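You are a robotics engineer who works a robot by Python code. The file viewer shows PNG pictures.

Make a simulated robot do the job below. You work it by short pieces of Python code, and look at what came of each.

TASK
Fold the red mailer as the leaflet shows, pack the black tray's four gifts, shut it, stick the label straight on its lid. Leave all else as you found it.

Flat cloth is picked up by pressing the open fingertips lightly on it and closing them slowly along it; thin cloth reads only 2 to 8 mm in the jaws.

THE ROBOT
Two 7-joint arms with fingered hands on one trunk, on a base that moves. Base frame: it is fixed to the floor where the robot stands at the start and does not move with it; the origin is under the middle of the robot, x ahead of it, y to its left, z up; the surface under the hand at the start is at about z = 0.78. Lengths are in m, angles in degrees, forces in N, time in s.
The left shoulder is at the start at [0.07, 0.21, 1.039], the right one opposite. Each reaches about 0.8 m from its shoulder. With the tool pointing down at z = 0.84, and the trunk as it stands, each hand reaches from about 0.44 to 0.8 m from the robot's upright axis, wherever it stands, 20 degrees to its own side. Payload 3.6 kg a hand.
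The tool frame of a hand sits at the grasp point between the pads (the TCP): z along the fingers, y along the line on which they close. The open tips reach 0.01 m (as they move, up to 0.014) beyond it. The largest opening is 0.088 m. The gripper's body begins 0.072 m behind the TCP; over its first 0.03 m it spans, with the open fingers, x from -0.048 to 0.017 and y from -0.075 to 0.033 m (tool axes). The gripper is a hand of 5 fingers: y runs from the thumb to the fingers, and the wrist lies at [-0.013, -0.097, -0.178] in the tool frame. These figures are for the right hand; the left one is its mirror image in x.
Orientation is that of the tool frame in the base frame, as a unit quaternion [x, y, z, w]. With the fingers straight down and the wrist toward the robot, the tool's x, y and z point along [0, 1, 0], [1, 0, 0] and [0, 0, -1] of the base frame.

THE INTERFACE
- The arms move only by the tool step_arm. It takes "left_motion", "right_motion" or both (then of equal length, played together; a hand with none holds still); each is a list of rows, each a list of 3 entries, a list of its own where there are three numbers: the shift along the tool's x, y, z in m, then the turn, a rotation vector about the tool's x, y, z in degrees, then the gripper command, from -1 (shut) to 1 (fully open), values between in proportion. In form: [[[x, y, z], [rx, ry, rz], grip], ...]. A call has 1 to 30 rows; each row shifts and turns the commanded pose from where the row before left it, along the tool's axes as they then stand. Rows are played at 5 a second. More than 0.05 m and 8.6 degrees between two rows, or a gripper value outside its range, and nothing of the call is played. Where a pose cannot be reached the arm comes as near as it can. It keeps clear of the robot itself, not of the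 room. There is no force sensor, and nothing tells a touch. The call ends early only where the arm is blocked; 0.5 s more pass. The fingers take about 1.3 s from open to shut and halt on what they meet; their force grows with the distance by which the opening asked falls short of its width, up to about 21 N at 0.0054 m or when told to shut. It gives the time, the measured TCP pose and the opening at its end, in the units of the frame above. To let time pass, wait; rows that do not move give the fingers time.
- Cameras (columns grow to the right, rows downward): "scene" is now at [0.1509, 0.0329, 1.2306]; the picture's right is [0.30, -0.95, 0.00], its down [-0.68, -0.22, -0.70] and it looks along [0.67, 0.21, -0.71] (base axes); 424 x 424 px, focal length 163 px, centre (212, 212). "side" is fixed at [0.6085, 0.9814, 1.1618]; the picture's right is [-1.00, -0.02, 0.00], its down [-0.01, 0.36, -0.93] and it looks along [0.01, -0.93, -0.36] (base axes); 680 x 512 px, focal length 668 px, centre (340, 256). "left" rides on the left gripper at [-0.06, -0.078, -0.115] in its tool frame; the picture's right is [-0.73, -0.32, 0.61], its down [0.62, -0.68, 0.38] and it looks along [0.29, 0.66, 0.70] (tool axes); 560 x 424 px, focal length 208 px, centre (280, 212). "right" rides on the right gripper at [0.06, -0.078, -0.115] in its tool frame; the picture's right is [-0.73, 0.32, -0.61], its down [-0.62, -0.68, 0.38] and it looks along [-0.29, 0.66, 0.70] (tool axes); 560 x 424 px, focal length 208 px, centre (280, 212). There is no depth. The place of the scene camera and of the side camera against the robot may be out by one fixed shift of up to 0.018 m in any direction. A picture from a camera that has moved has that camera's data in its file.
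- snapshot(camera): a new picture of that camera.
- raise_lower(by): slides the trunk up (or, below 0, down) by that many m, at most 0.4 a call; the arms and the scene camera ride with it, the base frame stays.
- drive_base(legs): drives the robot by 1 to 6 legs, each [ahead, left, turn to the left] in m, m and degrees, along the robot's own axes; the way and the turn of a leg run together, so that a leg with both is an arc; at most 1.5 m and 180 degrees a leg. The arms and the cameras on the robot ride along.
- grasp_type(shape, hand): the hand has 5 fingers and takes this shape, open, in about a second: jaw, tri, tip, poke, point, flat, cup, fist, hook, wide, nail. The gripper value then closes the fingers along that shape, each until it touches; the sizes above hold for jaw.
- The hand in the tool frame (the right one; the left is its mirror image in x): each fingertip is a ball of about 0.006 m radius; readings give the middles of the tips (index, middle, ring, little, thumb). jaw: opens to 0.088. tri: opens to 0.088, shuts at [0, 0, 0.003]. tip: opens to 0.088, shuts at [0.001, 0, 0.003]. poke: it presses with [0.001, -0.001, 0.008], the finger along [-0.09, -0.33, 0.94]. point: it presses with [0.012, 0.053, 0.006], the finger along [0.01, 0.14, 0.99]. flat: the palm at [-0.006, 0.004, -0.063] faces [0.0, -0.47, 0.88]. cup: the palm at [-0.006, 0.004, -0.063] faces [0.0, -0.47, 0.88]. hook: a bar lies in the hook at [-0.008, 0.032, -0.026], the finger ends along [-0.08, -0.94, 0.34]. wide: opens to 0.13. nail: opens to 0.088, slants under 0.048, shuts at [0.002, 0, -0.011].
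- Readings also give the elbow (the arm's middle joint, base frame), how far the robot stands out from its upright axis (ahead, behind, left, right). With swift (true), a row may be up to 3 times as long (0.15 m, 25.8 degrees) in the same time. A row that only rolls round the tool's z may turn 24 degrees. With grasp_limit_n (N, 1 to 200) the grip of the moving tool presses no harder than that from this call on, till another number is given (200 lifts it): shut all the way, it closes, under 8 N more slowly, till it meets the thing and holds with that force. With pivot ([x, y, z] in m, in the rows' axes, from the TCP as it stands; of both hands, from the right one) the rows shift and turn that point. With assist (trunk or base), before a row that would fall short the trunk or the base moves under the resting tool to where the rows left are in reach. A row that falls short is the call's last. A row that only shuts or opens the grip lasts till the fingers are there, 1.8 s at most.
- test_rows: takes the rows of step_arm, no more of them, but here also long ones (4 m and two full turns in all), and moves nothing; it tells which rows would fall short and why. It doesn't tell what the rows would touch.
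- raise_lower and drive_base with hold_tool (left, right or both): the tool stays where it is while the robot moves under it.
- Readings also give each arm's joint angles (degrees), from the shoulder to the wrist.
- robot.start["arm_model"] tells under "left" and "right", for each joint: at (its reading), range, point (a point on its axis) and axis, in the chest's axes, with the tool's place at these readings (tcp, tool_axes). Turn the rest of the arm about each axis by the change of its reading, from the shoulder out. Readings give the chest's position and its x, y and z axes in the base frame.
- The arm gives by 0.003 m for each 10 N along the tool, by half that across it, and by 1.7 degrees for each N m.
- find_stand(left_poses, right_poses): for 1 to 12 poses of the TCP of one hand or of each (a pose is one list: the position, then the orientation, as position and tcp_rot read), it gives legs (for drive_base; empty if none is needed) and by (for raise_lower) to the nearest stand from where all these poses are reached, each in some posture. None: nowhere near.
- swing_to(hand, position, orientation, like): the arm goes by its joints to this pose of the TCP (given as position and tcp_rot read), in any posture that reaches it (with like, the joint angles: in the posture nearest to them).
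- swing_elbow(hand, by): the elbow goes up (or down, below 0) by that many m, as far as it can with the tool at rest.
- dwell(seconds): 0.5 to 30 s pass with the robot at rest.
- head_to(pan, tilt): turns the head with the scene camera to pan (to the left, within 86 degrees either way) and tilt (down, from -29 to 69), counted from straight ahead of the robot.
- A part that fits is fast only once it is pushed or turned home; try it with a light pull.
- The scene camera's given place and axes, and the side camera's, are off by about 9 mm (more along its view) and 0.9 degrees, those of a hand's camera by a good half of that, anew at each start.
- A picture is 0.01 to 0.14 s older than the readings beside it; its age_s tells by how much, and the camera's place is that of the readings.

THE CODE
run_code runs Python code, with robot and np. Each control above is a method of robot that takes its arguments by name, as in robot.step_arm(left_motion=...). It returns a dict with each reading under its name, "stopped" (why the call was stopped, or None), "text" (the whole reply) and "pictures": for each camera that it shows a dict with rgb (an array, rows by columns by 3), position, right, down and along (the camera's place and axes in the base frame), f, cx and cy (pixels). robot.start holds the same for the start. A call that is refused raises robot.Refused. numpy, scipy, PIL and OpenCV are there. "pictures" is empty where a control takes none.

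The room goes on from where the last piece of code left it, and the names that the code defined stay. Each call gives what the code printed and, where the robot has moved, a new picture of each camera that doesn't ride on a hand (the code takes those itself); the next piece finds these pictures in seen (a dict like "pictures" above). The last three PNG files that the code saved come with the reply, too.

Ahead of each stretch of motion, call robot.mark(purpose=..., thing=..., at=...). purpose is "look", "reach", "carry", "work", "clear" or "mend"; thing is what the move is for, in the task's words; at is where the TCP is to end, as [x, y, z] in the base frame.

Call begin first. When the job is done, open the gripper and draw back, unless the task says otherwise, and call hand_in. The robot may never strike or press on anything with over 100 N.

Request:
begin()

```text
The code runs in /workdir/runs/start0.
t: 0.0
left_position: [0.3872, 0.416, 0.9049]
left_tcp_rot: [0.707, 0.707, -0.001, -0.001]
left_opening: 0.0881
left_shape: jaw
left_fingertips: [[-0.0048, 0.0493, 0.0018], [0.0089, 0.0497, 0.0028], [0.0227, 0.0504, 0.0008], [0.0366, 0.048, -0.0149], [-0.0004, -0.0497, 0.0014]]
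left_joint angles: [-34.9, 69.5, 56.3, 128.8, 74.5, -81.0, 21.3]
left_elbow: [0.0356, 0.5061, 0.9625]
right_position: [0.5796, -0.0213, 0.9385]
right_tcp_rot: [0.707, 0.707, -0.001, 0.001]
right_opening: 0.0875
right_shape: jaw
right_fingertips: [[0.0053, 0.0483, 0.002], [-0.0092, 0.0497, 0.003], [-0.023, 0.0498, -0.0002], [-0.0358, 0.0486, -0.0163], [0.0002, -0.05, 0.0008]]
right_joint angles: [101.7, 22.5, -91.1, 93.4, -114.3, 80.9, -106.9]
right_elbow: [0.3575, -0.3015, 1.0991]
trunk travel left (down, up): [-0.575, 0.365]
robot x, y, heading: [-0.0008, -0.0015, -0.0]
stands out: [0.643, 0.267, 0.575, 0.359]
chest position: [0.002, 0.0008, 1.0396]
chest axes: [[1.0, 0.0, -0.0023], [0.0, 1.0, -0.0013], [0.0023, 0.0013, 1.0]]
head pan, tilt: [17.7, 45.1]
at 0 s; pictures: scene, side
```

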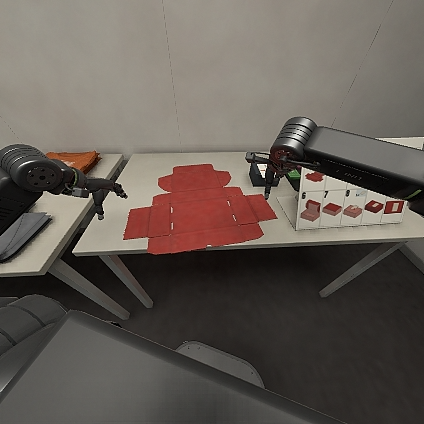

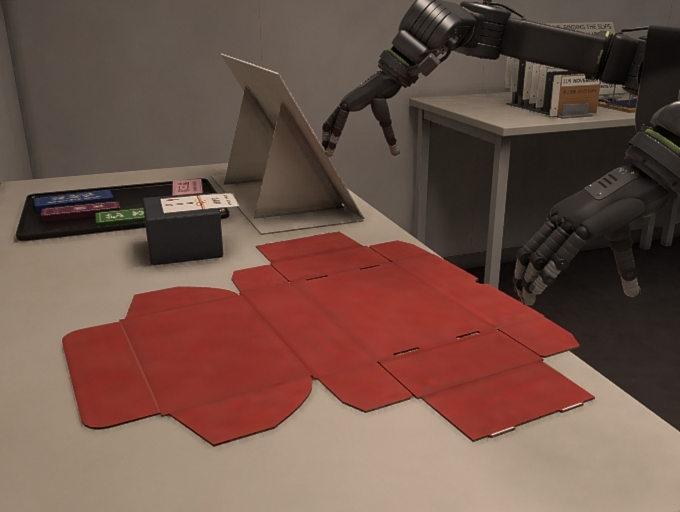

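```python
from PIL import Image
import json
def save(p,name,scale=1,box=None):
    im=Image.fromarray(p['rgb'] if isinstance(p,dict) else p)
    if box: im=im.crop(box)
    if scale!=1: im=im.resize((int(im.width*scale),int(im.height*scale)),Image.LANCZOS)
    im.save(name)
print(robot.start.keys())
for k,v in robot.start['pictures'].items():
    print(k,{a:b for a,b in v.items() if a!='rgb'})
print(robot.start['arm_model'])
r=robot.snapshot(camera='right'); print(r.keys())
pr=r['pictures']['right']
pl=robot.snapshot(camera='left')['pictures']['left']
save(pr,'r.png',2);save(pl,'l.png',2)
save(robot.start['pictures']['scene'],'s.png',4,(100,100,424,300))
```

```text
dict_keys(['stopped', 'text', 't', 'left_position', 'left_tcp_rot', 'left_opening', 'left_shape', 'left_fingertips', 'left_joint angles', 'left_elbow', 'right_position', 'right_tcp_rot', 'right_opening', 'right_shape', 'right_fingertips', 'right_joint angles', 'right_elbow', 'trunk travel left (down, up)', 'robot x, y, heading', 'stands out', 'chest position', 'chest axes', 'head pan, tilt', 'pictures', 'arm_model'])
scene {'position': array([0.1509, 0.0329, 1.2306]), 'right': array([ 3.040e-01, -9.527e-01,  6.000e-04]), 'down': array([-0.6764, -0.2163, -0.7041]), 'along': array([ 0.6709,  0.2137, -0.7101]), 'f': 163.3, 'cx': 212.0, 'cy': 212.0, 'age_s': 0.122}
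right {'position': array([0.5011, 0.0385, 1.052 ]), 'right': array([ 0.3243, -0.7248,  0.6078]), 'down': array([-0.6799, -0.6253, -0.383 ]), 'along': array([ 0.6576, -0.2891, -0.6956]), 'f': 208.3, 'cx': 280.0, 'cy': 212.0, 'age_s': 0.093}
left {'position': array([0.3082, 0.3575, 1.0204]), 'right': array([-0.3251, -0.7257, -0.6064]), 'down': array([-0.6815,  0.6243, -0.3818]), 'along': array([ 0.6556,  0.2892, -0.6975]), 'f': 208.3, 'cx': 280.0, 'cy': 212.0, 'age_s': 0.097}
side {'position': array([0.6085, 0.9814, 1.1618]), 'right': array([-0.9999, -0.0157,  0.    ]), 'down': array([-0.0057,  0.3603, -0.9328]), 'along': array([ 0.0147, -0.9327, -0.3604]), 'f': 667.7, 'cx': 340.0, 'cy': 256.0, 'age_s': 0.125}
{'left': {'at': [-34.92, 69.52, 56.26, 128.76, 74.51, -81.0, 21.32], 'range': [[-66.0, 170.0], [-23.0, 147.0], [-147.0, 147.0], [2.0, 144.0], [-164.0, 164.0], [-81.0, 81.0], [-172.0, 172.0]], 'point': [[0.0676, 0.141, 0.0005], [0.0676, 0.2089, 0.0006], [0.0493, 0.2952, -0.0258], [0.0326, 0.5049, -0.0778], [0.1216, 0.4979, -0.0382], [0.2854, 0.4266, 0.0472], [0.3187, 0.4266, 0.0034]], 'axis': [[0.0, -1.0, -0.0013], [0.8213, 0.0008, -0.5705], [0.1996, -0.9372, 0.2861], [0.3861, -0.1931, -0.902], [-0.8273, 0.3601, -0.4312], [-0.2902, -0.9311, -0.2209], [-0.6045, -0.0006, 0.7966]], 'slides': [False, False, False, False, False, False, False], 'tcp': [0.3829, 0.4141, -0.1303], 'tool_axes': [[0.0006, 1.0, 0.0012], [1.0, -0.0006, 0.0034], [0.0034, 0.0012, -1.0]]}, 'right': {'at': [101.7, 22.47, -91.11, 93.37, -114.29, 80.9, -106.93], 'range': [[-66.0, 170.0], [-23.0, 147.0], [-147.0, 147.0], [2.0, 144.0], [-164.0, 164.0], [-81.0, 81.0], [-172.0, 172.0]], 'point': [[0.0676, -0.1437, 0.0001], [0.0676, -0.2117, 0.0], [0.1509, -0.2469, 0.0174], [0.3561, -0.3021, 0.0597], [0.4133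, -0.2236, 0.0699], [0.4774, -0.0365, 0.0797], [0.5107, -0.0364, 0.0359]], 'axis': [[0.0, -1.0, -0.0013], [0.2049, 0.0013, -0.9788], [0.9045, -0.3824, 0.1889], [-0.1977, 0.0166, 0.9801], [0.3241, 0.9447, 0.0494], [-0.7619, 0.2916, -0.5783], [0.605, 0.0016, -0.7963]], 'slides': [False, False, False, False, False, False, False], 'tcp': [0.575, -0.0236, -0.0977], 'tool_axes': [[-0.0006, 1.0, 0.0015], [1.0, 0.0006, 0.0039], [0.0039, 0.0015, -1.0]]}}
dict_keys(['stopped', 'text', 'taken', 'pictures'])
at 0 s; pictures: r.png, l.png, s.png
```

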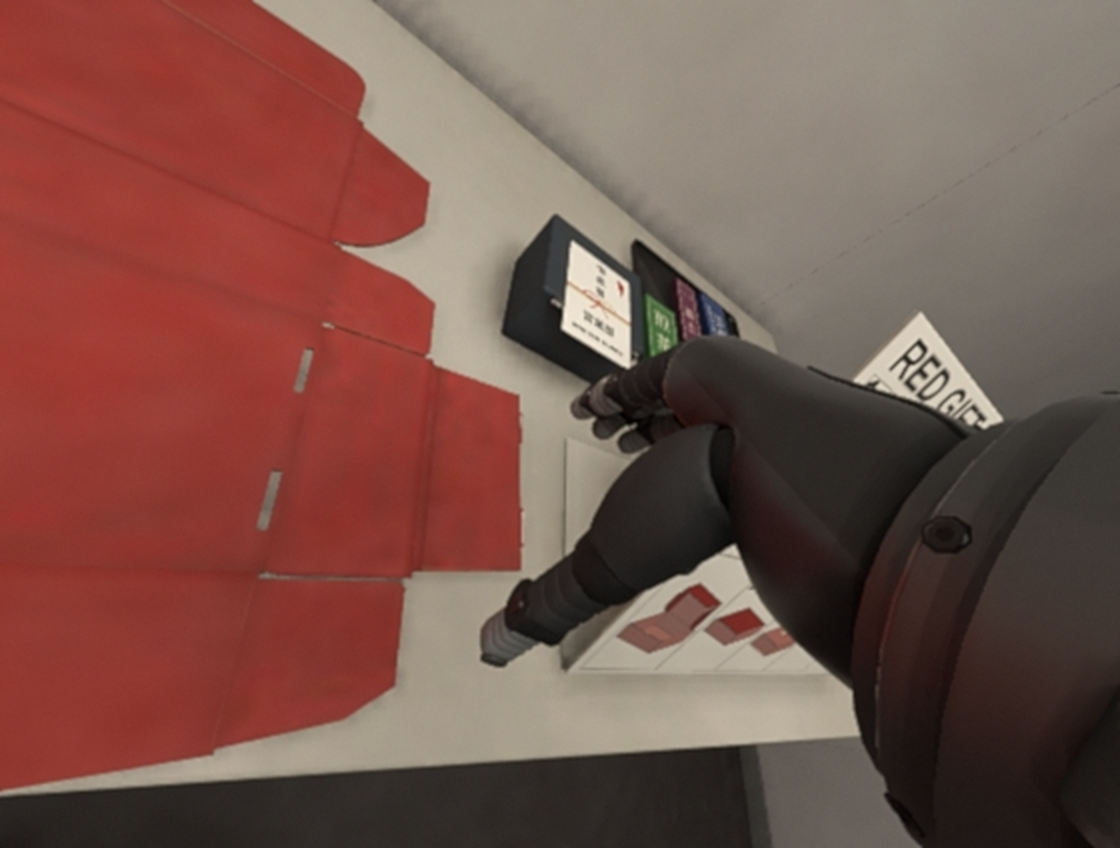

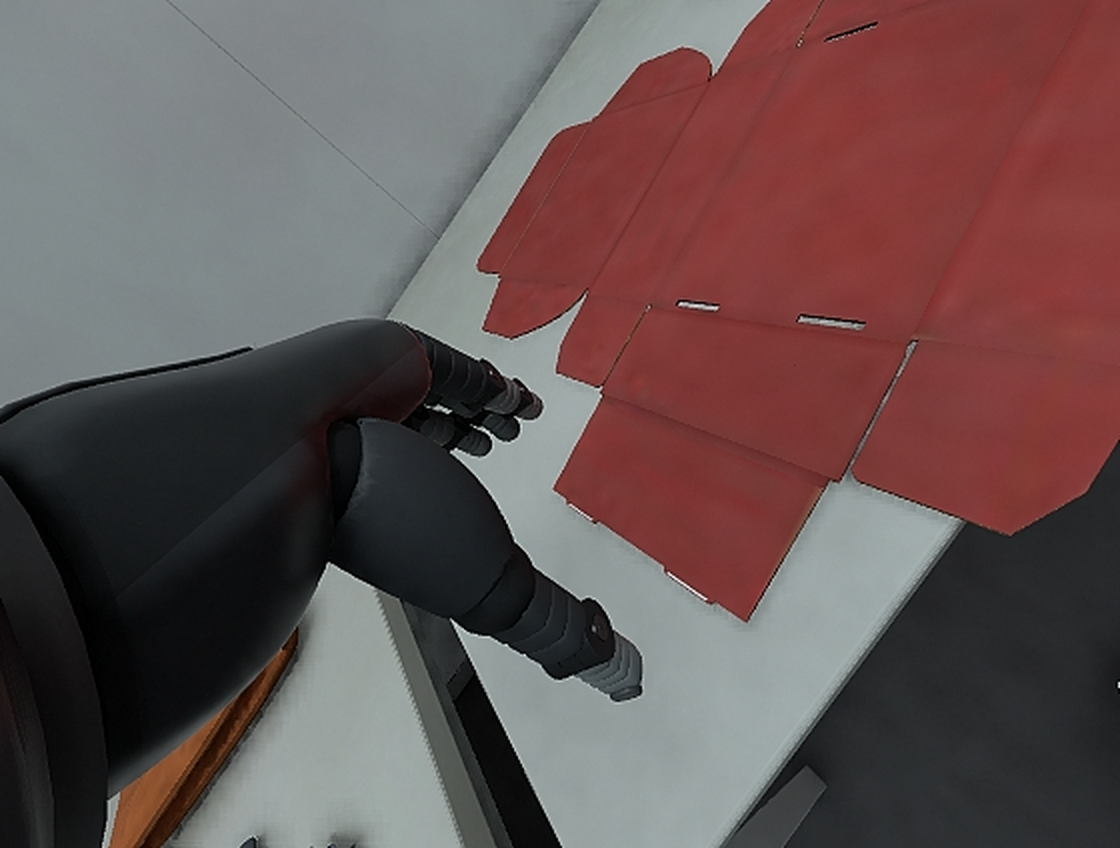

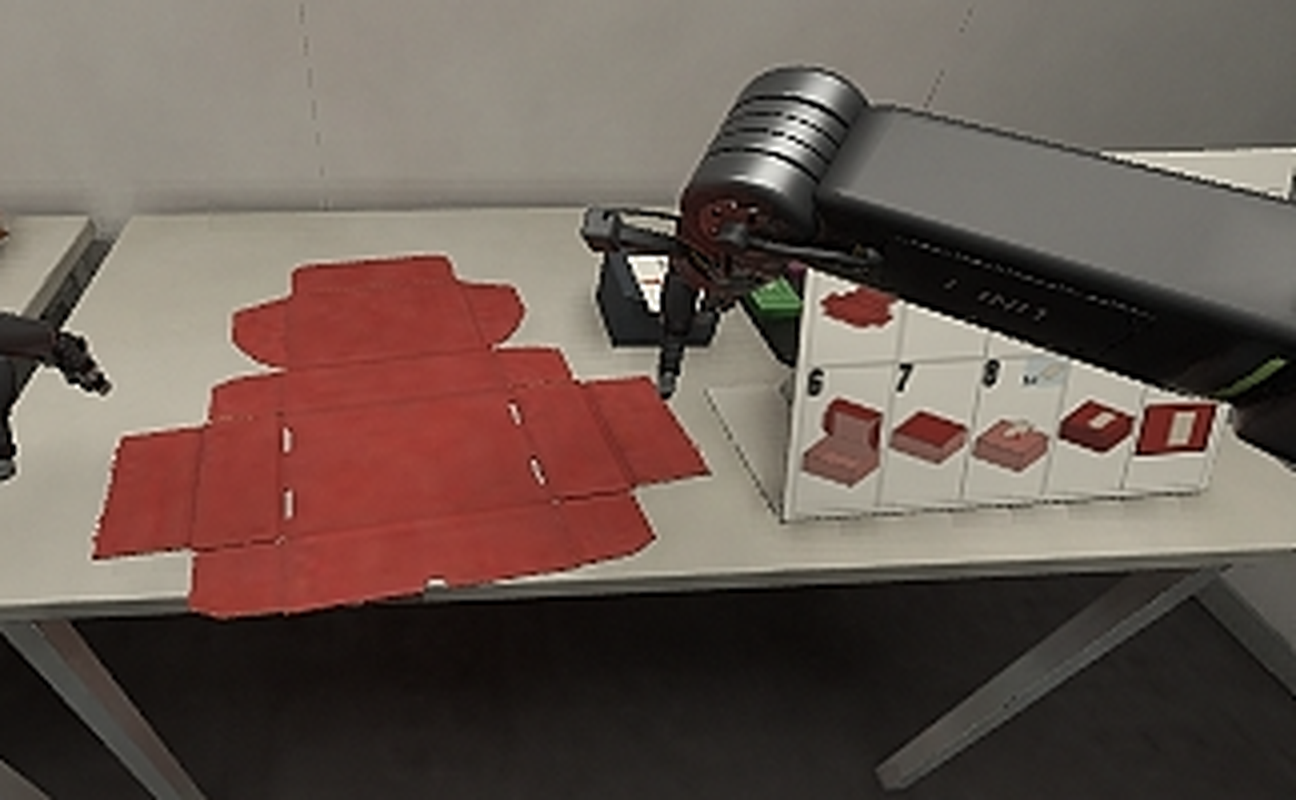

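```python
from scipy.spatial.transform import Rotation as Rot
def ray(p,u,v):
    d=np.array(p['along'])+np.array(p['right'])*(u-p['cx'])/p['f']+np.array(p['down'])*(v-p['cy'])/p['f']
    return np.array(p['position']),d/np.linalg.norm(d)
def bp(p,u,v,z=0.78):
    o,d=ray(p,u,v); return o+d*(z-o[2])/d[2]
def proj(p,X):
    X=np.array(X,float)-np.array(p['position']); z=X@np.array(p['along'])
    return np.stack([p['cx']+p['f']*(X@np.array(p['right']))/z,p['cy']+p['f']*(X@np.array(p['down']))/z],-1)
def tri(obs):
    A=np.zeros((3,3));b=np.zeros(3)
    for p,u,v in obs:
        o,d=ray(p,u,v);M=np.eye(3)-np.outer(d,d);A+=M;b+=M@o
    X=np.linalg.solve(A,b)
    return X,[np.round(proj(p,X)-[u,v],1) for p,u,v in obs]
import cv2
def ortho(p,z=0.78,x0=0.3,x1=1.05,y0=-0.35,y1=0.55,res=0.001,grid=0.05):
    xs=np.arange(x1,x0,-res);ys=np.arange(y1,y0,-res)
    X,Y=np.meshgrid(xs,ys,indexing='ij')
    P=np.stack([X,Y,np.full_like(X,z)],-1)
    uv=proj(p,P).astype(np.float32)
    dep=(P-np.array(p['position']))@np.array(p['along'])
    uv[dep<0.01]=-10
    im=cv2.remap(p['rgb'],uv[...,0]-0.5,uv[...,1]-0.5,cv2.INTER_CUBIC)
    im=np.ascontiguousarray(im)
    if grid:
        for x in np.arange(np.ceil(x0/grid)*grid,x1,grid):
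            r=int(round((x1-x)/res));cv2.line(im,(0,r),(12,r),(0,255,255),1);cv2.putText(im,'%.2f'%x,(14,r+4),0,0.4,(0,255,255),1)
            for y in np.arange(np.ceil(y0/grid)*grid,y1,grid):
                c=int(round((y1-y)/res));cv2.circle(im,(c,r),1,(0,255,255),-1)
        for y in np.arange(np.ceil(y0/grid)*grid,y1,grid):
            c=int(round((y1-y)/res));cv2.putText(im,'%.2f'%y,(c-14,12),0,0.4,(0,255,255),1)
    return im
P0=dict(robot.start['pictures'])
save(ortho(P0['side']),'o1.png');save(ortho(P0['left']),'o2.png');save(ortho(P0['right']),'o3.png')
```

```text
at 0 s; pictures: o1.png, o2.png, o3.png
```

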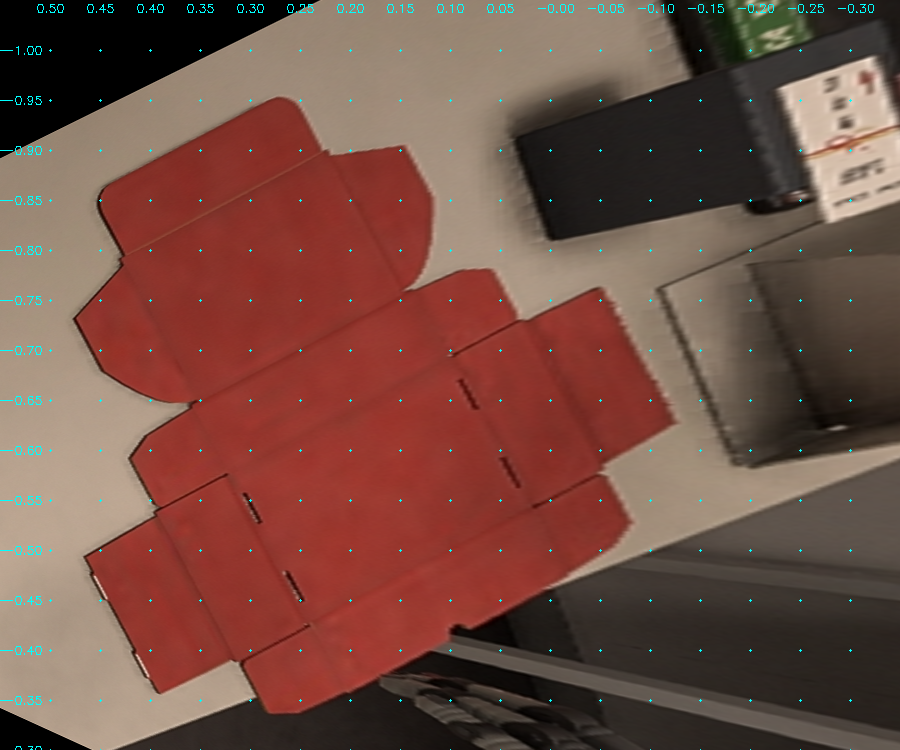

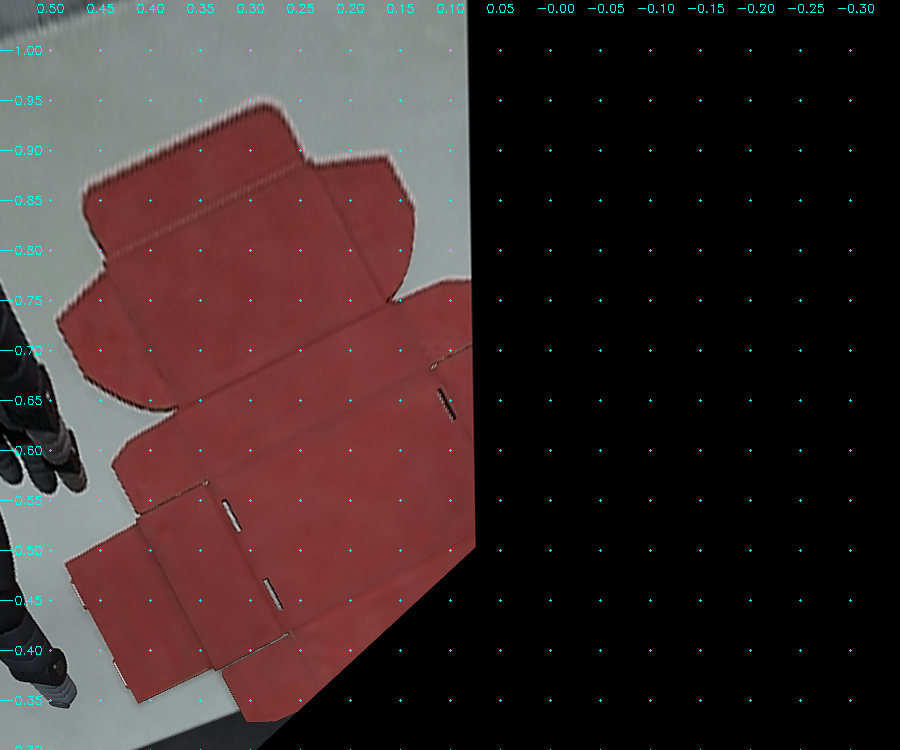

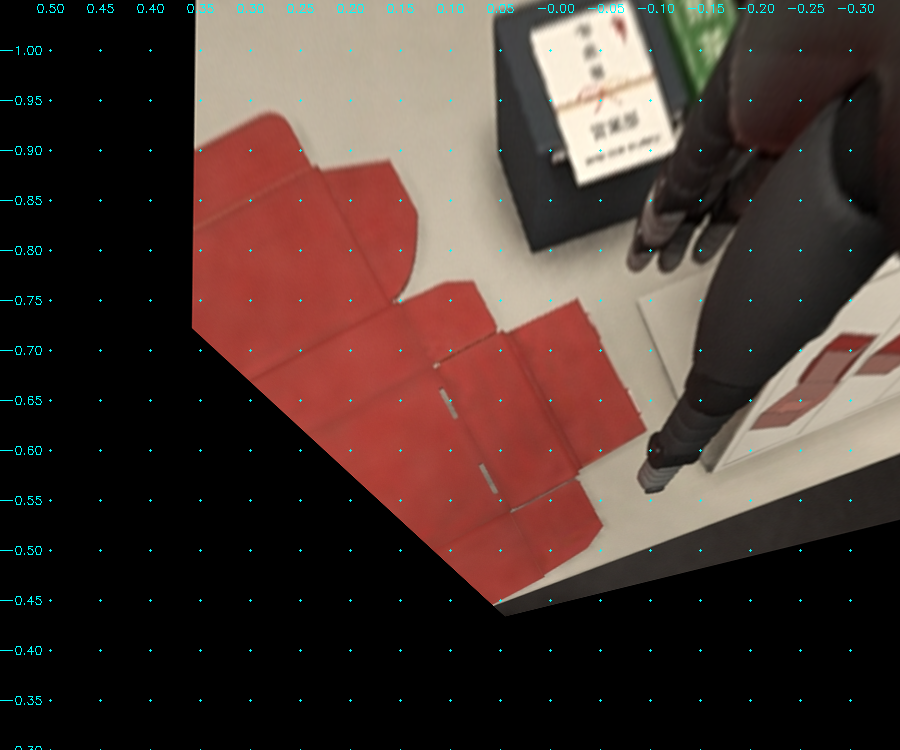

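```python
save(P0['side'],'a.png',3,(0,30,400,300))
save(P0['side'],'b.png',2.2,(40,210,620,470))
save(P0['scene'],'c.png',3)
for n,uv in dict(bl=(296.3,230),br=(402,222.5),tabFL=(73,253),tabBL=(133,153.5),tabFR=(424,236)).items(): print(n,bp(P0['scene'],*uv))
print(tri([(P0['side'],279,73),(P0['right'],460,156)]))
print(robot.start['text'])
```

```text
bl [ 0.58197165 -0.13989596  0.78      ]
br [ 0.73670148 -0.5096514   0.78      ]
tabFL [0.27394152 0.52561312 0.78      ]
tabBL [0.90440888 0.77257286 0.78      ]
tabFR [ 0.68651325 -0.55191824  0.78      ]
(array([ 0.72262725, -0.10988466,  1.04471752]), [array([0., 4.]), array([ 8.2, -3.2])])
t: 0.0
left_position: [0.3872, 0.416, 0.9049]
left_tcp_rot: [0.707, 0.707, -0.001, -0.001]
left_opening: 0.0881
left_shape: jaw
left_fingertips: [[-0.0048, 0.0493, 0.0018], [0.0089, 0.0497, 0.0028], [0.0227, 0.0504, 0.0008], [0.0366, 0.048, -0.0149], [-0.0004, -0.0497, 0.0014]]
left_joint angles: [-34.9, 69.5, 56.3, 128.8, 74.5, -81.0, 21.3]
left_elbow: [0.0356, 0.5061, 0.9625]
right_position: [0.5796, -0.0213, 0.9385]
right_tcp_rot: [0.707, 0.707, -0.001, 0.001]
right_opening: 0.0875
right_shape: jaw
right_fingertips: [[0.0053, 0.0483, 0.002], [-0.0092, 0.0497, 0.003], [-0.023, 0.0498, -0.0002], [-0.0358, 0.0486, -0.0163], [0.0002, -0.05, 0.0008]]
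right_joint angles: [101.7, 22.5, -91.1, 93.4, -114.3, 80.9, -106.9]
right_elbow: [0.3575, -0.3015, 1.0991]
trunk travel left (down, up): [-0.575, 0.365]
robot x, y, heading: [-0.0008, -0.0015, -0.0]
stands out: [0.643, 0.267, 0.575, 0.359]
chest position: [0.002, 0.0008, 1.0396]
chest axes: [[1.0, 0.0, -0.0023], [0.0, 1.0, -0.0013], [0.0023, 0.0013, 1.0]]
head pan, tilt: [17.7, 45.1]
at 0 s; pictures: a.png, b.png, c.png
```

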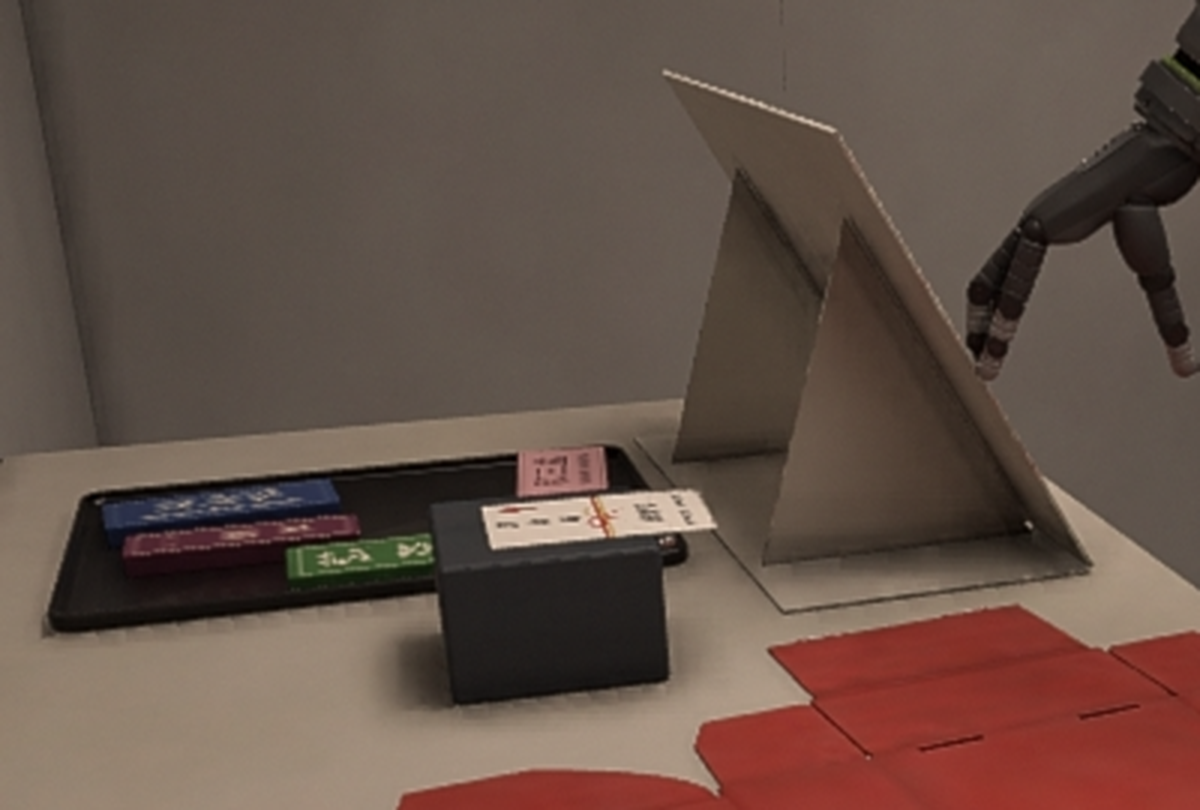

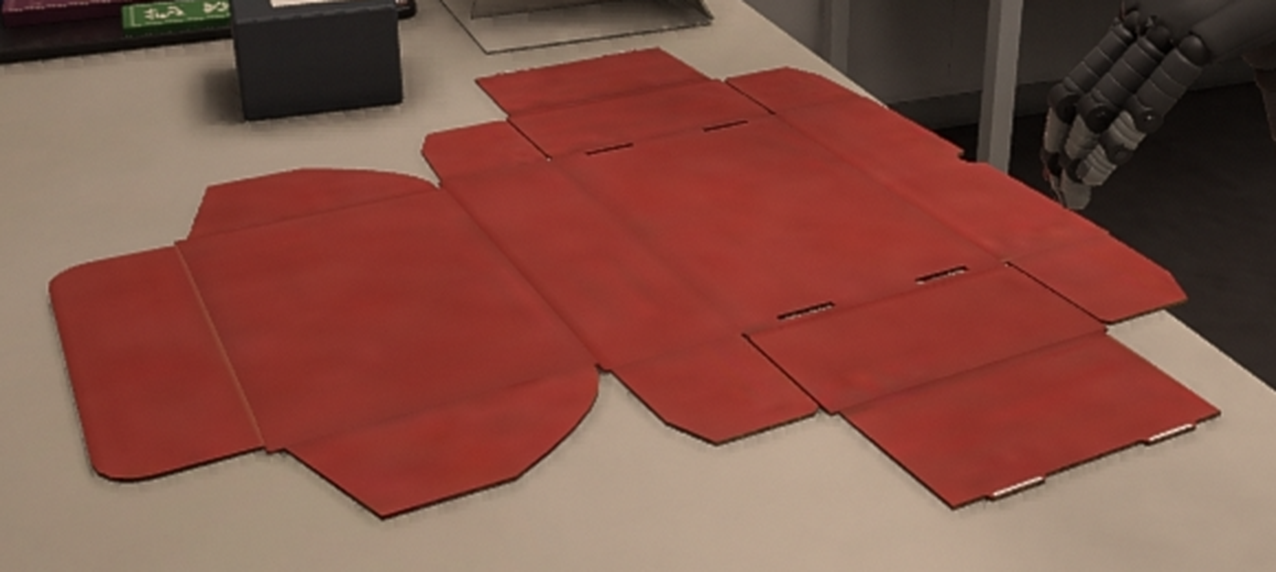

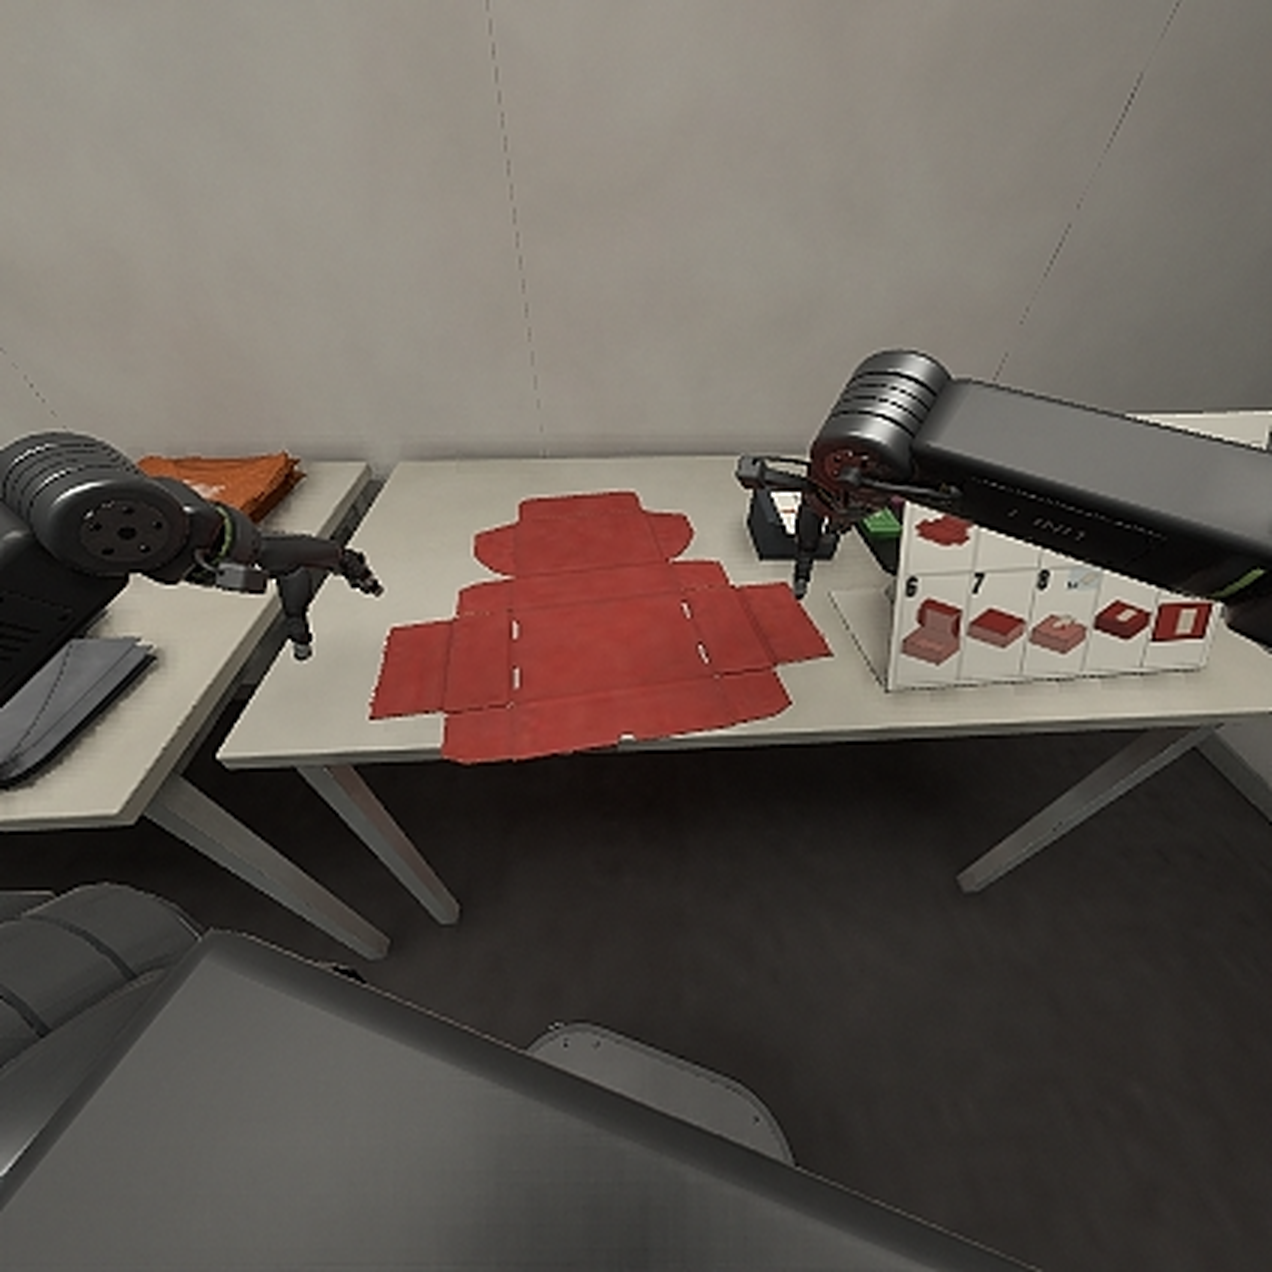

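```python
from scipy.spatial.transform import Slerp
from scipy.optimize import least_squares, minimize
AM=robot.start['arm_model']
S=dict(robot.start)
def upd(r):
    for k,v in r.items():
        if k not in('pictures',): S[k]=v
    return r
def meas(h): return np.array(S[h+'_position'],float),Rot.from_quat(S[h+'_tcp_rot']).as_matrix()
CMD={h:list(meas(h))+[1.0] for h in('left','right')}
def resync(h=None):
    for k in ([h] if h else ['left','right']):
        CMD[k][0],CMD[k][1]=meas(k)
def fk(h,q,chest=None):
    m=AM[h];R=np.eye(3);t=np.zeros(3);pts=[];axs=[]
    for i in range(7):
        p=np.array(m['point'][i]);a=np.array(m['axis'][i]);a=a/np.linalg.norm(a)
        pts.append(R@p+t);axs.append(R@a)
        Ri=Rot.from_rotvec(a*np.radians(q[i]-m['at'][i])).as_matrix()
        t=t+R@(p-Ri@p);R=R@Ri
    P=R@np.array(m['tcp'])+t;T=R@np.array(m['tool_axes']).T
    cp,cR=chest if chest is not None else (np.array(S['chest position']),np.array(S['chest axes']).T)
    return cR@P+cp,cR@T,np.array(pts)@cR.T+cp
def ik(h,P,R,q0,chest=None,wq=0.002,margin=2):
    m=AM[h];lo=np.array(m['range'])[:,0]+margin;hi=np.array(m['range'])[:,1]-margin
    q0=np.clip(q0,lo+.01,hi-.01)
    def f(q):
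        p,T,_=fk(h,q,chest)
        return np.r_[(p-P)*1000,np.degrees(Rot.from_matrix(T@R.T).as_rotvec())*2,(q-q0)*wq]
    s=least_squares(f,q0,bounds=(lo,hi),max_nfev=60)
    return s.x,np.linalg.norm(s.fun[:3]),np.linalg.norm(s.fun[3:6])/2
for h in('left','right'):
    p,T,pts=fk(h,S[h+'_joint angles']);print(p,S[h+'_position'],pts[3],S[h+'_elbow'],pts[5],pts[6])
CAM={'right':(np.array([.06,-.078,-.115]),None),'left':(np.array([-.06,-.078,-.115]),None)}
for h in CAM:
    p,R=meas(h);c=P0[h];CAM[h]=(R.T@(c['position']-p),R.T@np.array([c['right'],c['down'],c['along']]).T)
def camat(h,P,R):
    o,M=CAM[h];M=R@M
    return dict(position=P+R@o,right=M[:,0],down=M[:,1],along=M[:,2],f=208.3,cx=280,cy=212)
R0=np.array([[0,1,0],[1,0,0],[0,0,-1.]])
def Rz(a):return Rot.from_euler('z',a,degrees=True).as_matrix()
def Ry(a):return Rot.from_euler('y',a,degrees=True).as_matrix()
def Rx(a):return Rot.from_euler('x',a,degrees=True).as_matrix()
def ori(yaw=0,pitch=0,roll=0):
    # yaw to the left; pitch>0 fingers tilt ahead; roll>0 fingers tilt to the left
    return Rz(yaw)@Rx(roll)@Ry(-pitch)@R0
mask=np.full((424,560),255,np.uint8)
cv2.fillPoly(mask,[np.array([(283,200),(345,166),(405,181),(480,213),(560,193),(560,424),(460,424),(425,340),(425,325),(368,278),(260,335),(238,333),(238,310),(295,260),(308,228)])],0)
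mask[[0,-1],:]=0;mask[:,[0,-1]]=0
dt=cv2.distanceTransform(mask,cv2.DIST_L2,3)
bl=np.array([.582,-.15,.78]);br=np.array([.737,-.52,.78]);upv=np.array([.13,.05,.265])
L=np.array([bl+(br-bl)*a+upv*b for a in np.linspace(0,1,5) for b in np.linspace(0,1,4)])
nl=np.cross(br-bl,upv);nl/=np.linalg.norm(nl);print(nl)
rng=np.random.default_rng(0);res=[]
for i in range(60000):
    P=np.array([rng.uniform(.4,.7),rng.uniform(-.55,-.15),rng.uniform(.88,1.15)]);a=(rng.uniform(-40,40),rng.uniform(0,70),rng.uniform(-40,20))
    if (P-bl)@nl<0.11: continue
    R=ori(*a);c=camat('right',P,R);uv=proj(c,L)
    if uv.min()<0 or uv[:,0].max()>559 or uv[:,1].max()>423 or ((L-c['position'])@c['along']).min()<0.05: continue
    if dt[uv[:,1].astype(int),uv[:,0].astype(int)].min()<6: continue
    U=uv.reshape(5,4,2)
    res.append((min(np.linalg.norm(np.diff(U,axis=0),axis=2).min()/.1,np.linalg.norm(np.diff(U,axis=1),axis=2).min()/.1),P,a))
res.sort(key=lambda r:-r[0])
for r in res[:12]:
    q,e1,e2=ik('right',r[1],ori(*r[2]),S['right_joint angles']);print(round(r[0]),r[1].round(3),np.round(r[2]),q.round(),round(e1),round(e2))
```

```text
[0.38460891 0.41467425 0.9081916 ] [0.3872, 0.416, 0.9049] [0.03438161 0.50557322 0.96098996] [0.0356, 0.5061, 0.9625] [0.28730919 0.42736234 1.08578887] [0.32056113 0.42731195 1.04195218]
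[ 0.57676237 -0.02304364  0.94068038] [0.5796, -0.0213, 0.9385] [ 0.35818997 -0.30137655  1.09886909] [0.3575, -0.3015, 1.0991] [ 0.47952599 -0.03574964  1.11829471] [ 0.512735   -0.03570114  1.07442538]
[-0.81651139 -0.34205207  0.46509088]
466 [ 0.563 -0.504  1.043] [ 39.  43. -40.] [ -13.  110.   -1.   75. -159.  -47. -135.] 0 0
439 [ 0.545 -0.543  1.053] [ 37.  39. -12.] [ -26.  120.   -6.   55. -147.  -66. -108.] 0 0
439 [ 0.544 -0.527  1.04 ] [ 38.  39. -39.] [  -3.  111.  -13.   77. -162.  -45. -132.] 0 0
435 [ 0.489 -0.537  1.008] [14. 19. 20.] [ 168.   99. -139.   91.  -86.   64. -170.] 11 19
434 [ 0.539 -0.503  1.1  ] [ 36.  24. -35.] [  -4.  138.  -23.   84. -147.  -38. -123.] 0 0
432 [ 0.535 -0.537  1.121] [ 39.  35. -34.] [  -7.  125.  -14.   67. -156.  -56. -120.] 0 0
429 [ 0.493 -0.491  1.03 ] [ 4. 22. 19.] [ 168.   99. -138.   96.  -85.   61. -170.] 2 4
427 [ 0.522 -0.512  1.113] [ 39.  35. -33.] [   0.  127.  -21.   77. -151.  -51. -123.] 0 0
418 [ 0.528 -0.503  1.142] [30. 31. -2.] [ 168.   87. -136.   96.  -92.   50. -170.] 16 30
417 [ 0.52  -0.533  1.11 ] [ 34.  23. -24.] [  -8.  138.  -26.   72. -150.  -52. -108.] 0 0
412 [ 0.523 -0.44   1.111] [ 33.  27. -32.] [   6.  138.  -20.   98. -152.  -28. -114.] 0 0
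411 [ 0.541 -0.534  0.996] [ 34.  58. -35.] [ 132.   85. -143.   65. -162.  -60. -138.] 0 0
at 0 s; pictures: none, as the robot has not moved
```

```python
ch=(np.array(S['chest position'])+[0,0,0.12],np.array(S['chest axes']).T)
def search(a0,a1,n=40000):
    L=np.array([bl+(br-bl)*a+upv*b for a in np.linspace(a0,a1,5) for b in np.linspace(0,.85,4)])
    res=[]
    for i in range(n):
        P=np.array([rng.uniform(.4,.7),rng.uniform(-.55,-.1),rng.uniform(.86,1.15)]);a=(rng.uniform(-25,30),rng.uniform(0,50),rng.uniform(-25,20))
        if (P-bl)@nl<0.10: continue
        R=ori(*a);c=camat('right',P,R);uv=proj(c,L)
        if uv.min()<0 or uv[:,0].max()>559 or uv[:,1].max()>423 or ((L-c['position'])@c['along']).min()<0.05: continue
        if dt[uv[:,1].astype(int),uv[:,0].astype(int)].min()<5: continue
        U=uv.reshape(5,4,2)
        res.append((min(np.linalg.norm(np.diff(U,axis=0),axis=2).min()/(.1*(a1-a0)),np.linalg.norm(np.diff(U,axis=1),axis=2).min()/.085),P,a))
    res.sort(key=lambda r:-r[0])
    for r in res[:10]:
        q,e1,e2=ik('right',r[1],ori(*r[2]),S['right_joint angles'],ch);print(round(r[0]),r[1].round(3),np.round(r[2]),q.round(),round(e1),round(e2))
search(0,.6);print();search(.5,1)
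```

```text
736 [ 0.652 -0.424  0.989] [29. 22. 19.] [  82.   69.  -87.   80.  -90.   26. -170.] 13 25
695 [ 0.593 -0.425  0.925] [25. 21. 16.] [  96.   76. -117.   90.  -90.   10. -170.] 9 19
683 [ 0.619 -0.387  1.001] [23. 21. 16.] [  77.   73.  -79.   89.  -90.   30. -170.] 7 13
677 [ 0.605 -0.388  0.879] [27. 32. 17.] [  84.   65. -121.   68. -149.  -32. -106.] 0 0
676 [ 0.624 -0.458  0.966] [20. 18. 19.] [  75.   73.  -81.   80.  -90.   28. -170.] 10 21
672 [ 0.614 -0.413  0.996] [29. 20.  1.] [ 127.   69. -145.   92.  -94.   10. -170.] 8 16
669 [ 0.57  -0.378  0.917] [19. 24. 15.] [  87.   79. -109.   97.  -90.    7. -170.] 3 7
669 [ 0.636 -0.452  1.01 ] [28. 24. 17.] [  87.   74.  -91.   83.  -90.   23. -170.] 13 25
666 [ 0.566 -0.363  0.93 ] [11. 23. 13.] [  84.   80. -102.  100. -110.   12. -149.] 0 0
664 [ 0.622 -0.416  0.987] [28. 15.  4.] [ 123.   66. -142.   89.  -90.   14. -170.] 9 18

827 [ 0.695 -0.538  0.915] [28. 21. 10.] [  81.   41. -144.   11. -147.  -49.  -86.] 21 16
736 [ 0.658 -0.53   0.916] [11. 22. 19.] [  71.   67.  -85.   63.  -90.   15. -170.] 13 22
731 [ 0.666 -0.531  0.935] [19. 21. 13.] [  89.   66. -110.   65.  -90.    9. -170.] 15 27
683 [ 0.667 -0.527  0.965] [ 8. 20. 17.] [  77.   67.  -84.   63.  -90.   23. -170.] 11 19
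675 [ 0.676 -0.474  0.976] [ 9. 20.  5.] [  96.   64. -110.   69.  -90.   18. -170.] 5 10
674 [ 0.652 -0.517  0.959] [10. 25. -2.] [ 107.   66. -134.   71.  -90.    2. -170.] 5 10
672 [ 0.66  -0.541  0.945] [20. 26.  4.] [  83.   45. -144.   11. -145.  -57.  -87.] 2 1
671 [ 0.661 -0.519  0.972] [15. 28. 16.] [  79.   70.  -89.   69.  -90.   14. -170.] 12 22
671 [ 0.632 -0.501  0.935] [-9. 30. 17.] [  74.   74.  -92.   76. -133.    5. -118.] 0 0
670 [ 0.69  -0.487  1.033] [27. 23. -7.] [ 102.   45. -145.   26. -162.  -52.  -87.] 2 2
at 0 s; pictures: none, as the robot has not moved
```

```python
def seg(a,b,n=None,vp=0.035,vr=7.0):
    (P0_,R0_,g0),(P1,R1,g1)=a,b
    rv=Rot.from_matrix(R0_.T@R1).as_rotvec()
    if n is None: n=int(max(1,np.ceil(np.linalg.norm(np.array(P1)-P0_)/vp),np.ceil(np.degrees(np.linalg.norm(rv))/vr)))
    return [(np.array(P0_)+(np.array(P1)-P0_)*s,R0_@Rot.from_rotvec(rv*s).as_matrix(),g0+(g1-g0)*s) for s in np.arange(1,n+1)/n]
def path(h,wps,start=None,**kw):
    cur=tuple(start or CMD[h]);out=[]
    for w in wps:
        P=cur[0] if w[0] is None else np.array(w[0],float);R=cur[1] if len(w)<2 or w[1] is None else w[1];g=cur[2] if len(w)<3 or w[2] is None else w[2]
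        n=w[3] if len(w)>3 else None
        out+=seg(cur,(P,R,g),n,**kw);cur=(P,R,g)
    return out
def torows(start,poses):
    P,R=start[0],start[1];rows=[]
    for p,r,g in poses:
        rows.append([(R.T@(p-P)).tolist(),np.degrees(Rot.from_matrix(R.T@r).as_rotvec()).tolist(),float(np.clip(g,-1,1))]);P,R=p,r
    return rows
def report(hs=('left','right')):
    for h in hs:
        p,R=meas(h);print(h,'pos',p.round(4),'err mm',((p-CMD[h][0])*1000).round(1),'deg',np.degrees(Rot.from_matrix(R@CMD[h][1].T).as_rotvec()).round(1),'open',S[h+'_opening'],'q',np.round(S[h+'_joint angles']))
LAST={}
def play(left=None,right=None,test=False,quiet=False,**kw):
    d={h:list(v) for h,v in(('left',left),('right',right)) if v}
    n=max(len(v) for v in d.values())
    for h in d: d[h]+=[d[h][-1]]*(n-len(d[h]))
    if test:
        st=int(np.ceil(n/30));idx=sorted(set(list(range(st-1,n,st))+[n-1]))[-30:]
        r=robot.test_rows(**{h+'_motion':torows(CMD[h],[d[h][i] for i in idx]) for h in d});print(r['text']);return r
    k=int(np.ceil(n/30));m=int(np.ceil(n/k))
    for i in range(0,n,m):
        r=upd(robot.step_arm(**{h+'_motion':torows(CMD[h],d[h][i:i+m]) for h in d},**kw))
        LAST.update(r['pictures'])
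        for h in d: CMD[h]=list(d[h][i:i+m][-1])
        if r['stopped']:
            print('STOPPED',r['stopped']);print(r['text'][:600]);break
    if not quiet: report(d.keys())
    return r
def snap(c): 
    p=robot.snapshot(camera=c)['pictures'][c];LAST[c]=p;return p
tgt=np.array([0.555,-0.365,0.935])
robot.mark(purpose='look',thing='leaflet',at=tgt.tolist())
r=upd(robot.raise_lower(by=0.12));print(r['text']);resync()
pp=path('right',[([0.545,-0.2,1.0],ori(4,13,6)),(tgt,ori(8,24,12))])
play(right=pp,test=True)
```

```text
t: 2.0
left_position: [0.3877, 0.416, 1.0244]
left_tcp_rot: [0.707, 0.707, -0.002, -0.001]
left_opening: 0.0881
left_shape: jaw
left_fingertips: [[-0.0048, 0.0493, 0.0018], [0.0089, 0.0497, 0.0028], [0.0227, 0.0504, 0.0008], [0.0366, 0.048, -0.0149], [-0.0004, -0.0497, 0.0014]]
left_joint angles: [-35.0, 69.4, 56.0, 128.8, 74.4, -80.8, 21.3]
left_elbow: [0.0362, 0.506, 1.0805]
right_position: [0.5799, -0.021, 1.0582]
right_tcp_rot: [0.707, 0.707, -0.002, 0.0]
right_opening: 0.0875
right_shape: jaw
right_fingertips: [[0.0053, 0.0483, 0.002], [-0.0092, 0.0497, 0.003], [-0.023, 0.0498, -0.0002], [-0.0358, 0.0486, -0.0163], [0.0002, -0.05, 0.0008]]
right_joint angles: [101.6, 22.4, -91.2, 93.3, -114.3, 80.9, -106.9]
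right_elbow: [0.3587, -0.3006, 1.217]
trunk travel left (down, up): [-0.695, 0.245]
robot x, y, heading: [-0.0008, -0.0015, -0.0]
stands out: [0.644, 0.267, 0.575, 0.359]
chest position: [0.0023, 0.0016, 1.1597]
chest axes: [[1.0, 0.0, -0.0024], [0.0, 1.0, -0.0014], [0.0024, 0.0014, 1.0]]
head pan, tilt: [17.7, 45.1]
every row is in reach
right fingertips at the last pose, as now bent (base frame): [[0.599, -0.358, 0.954], [0.602, -0.372, 0.951], [0.603, -0.386, 0.95], [0.597, -0.402, 0.961], [0.509, -0.368, 0.914]]
at 2 s; pictures: scene, side
```

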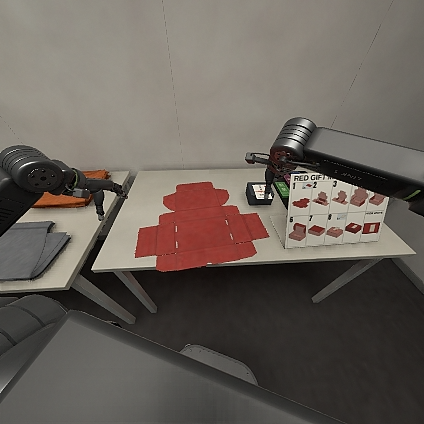

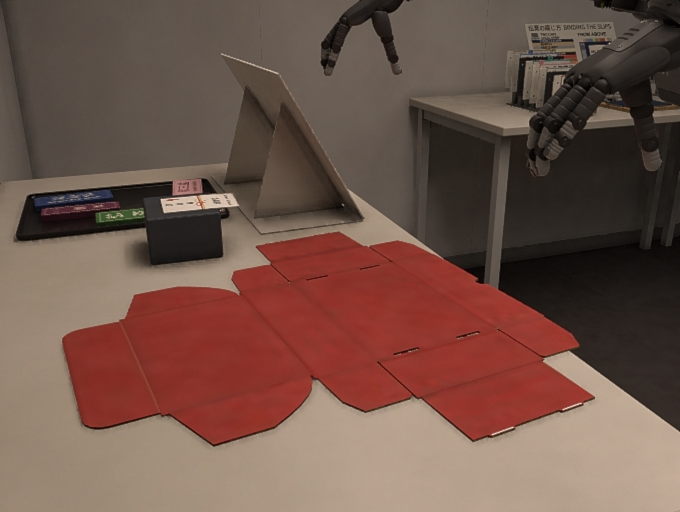

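```python
P1=dict(seen)
pr1=snap('right');pl1=snap('left')
r=play(right=pp)
pr=snap('right')
def rect(p,o,ex,ey,res=0.0004):
    w=int(np.linalg.norm(ex)/res);h=int(np.linalg.norm(ey)/res)
    a,b=np.meshgrid(np.linspace(-.08,1.08,w),np.linspace(1.08,-.08,h))
    uv=proj(p,o+a[...,None]*ex+b[...,None]*ey).astype(np.float32)
    return cv2.remap(p['rgb'],uv[...,0]-.5,uv[...,1]-.5,cv2.INTER_LANCZOS4)
save(pr,'a.png',2);save(rect(pr,bl,br-bl,upv,0.0003),'b.png');save(P1['scene'],'c.png',9,(275,160,400,260))
```

```text
right pos [ 0.5554 -0.3667  0.9352] err mm [ 0.4 -1.7  0.2] deg [ 0.3 -0.2 -0.1] open 0.0878 q [  81.   83. -100.  106. -135.   13. -124.]
at 5 s; pictures: scene, side, a.png, b.png, c.png
```

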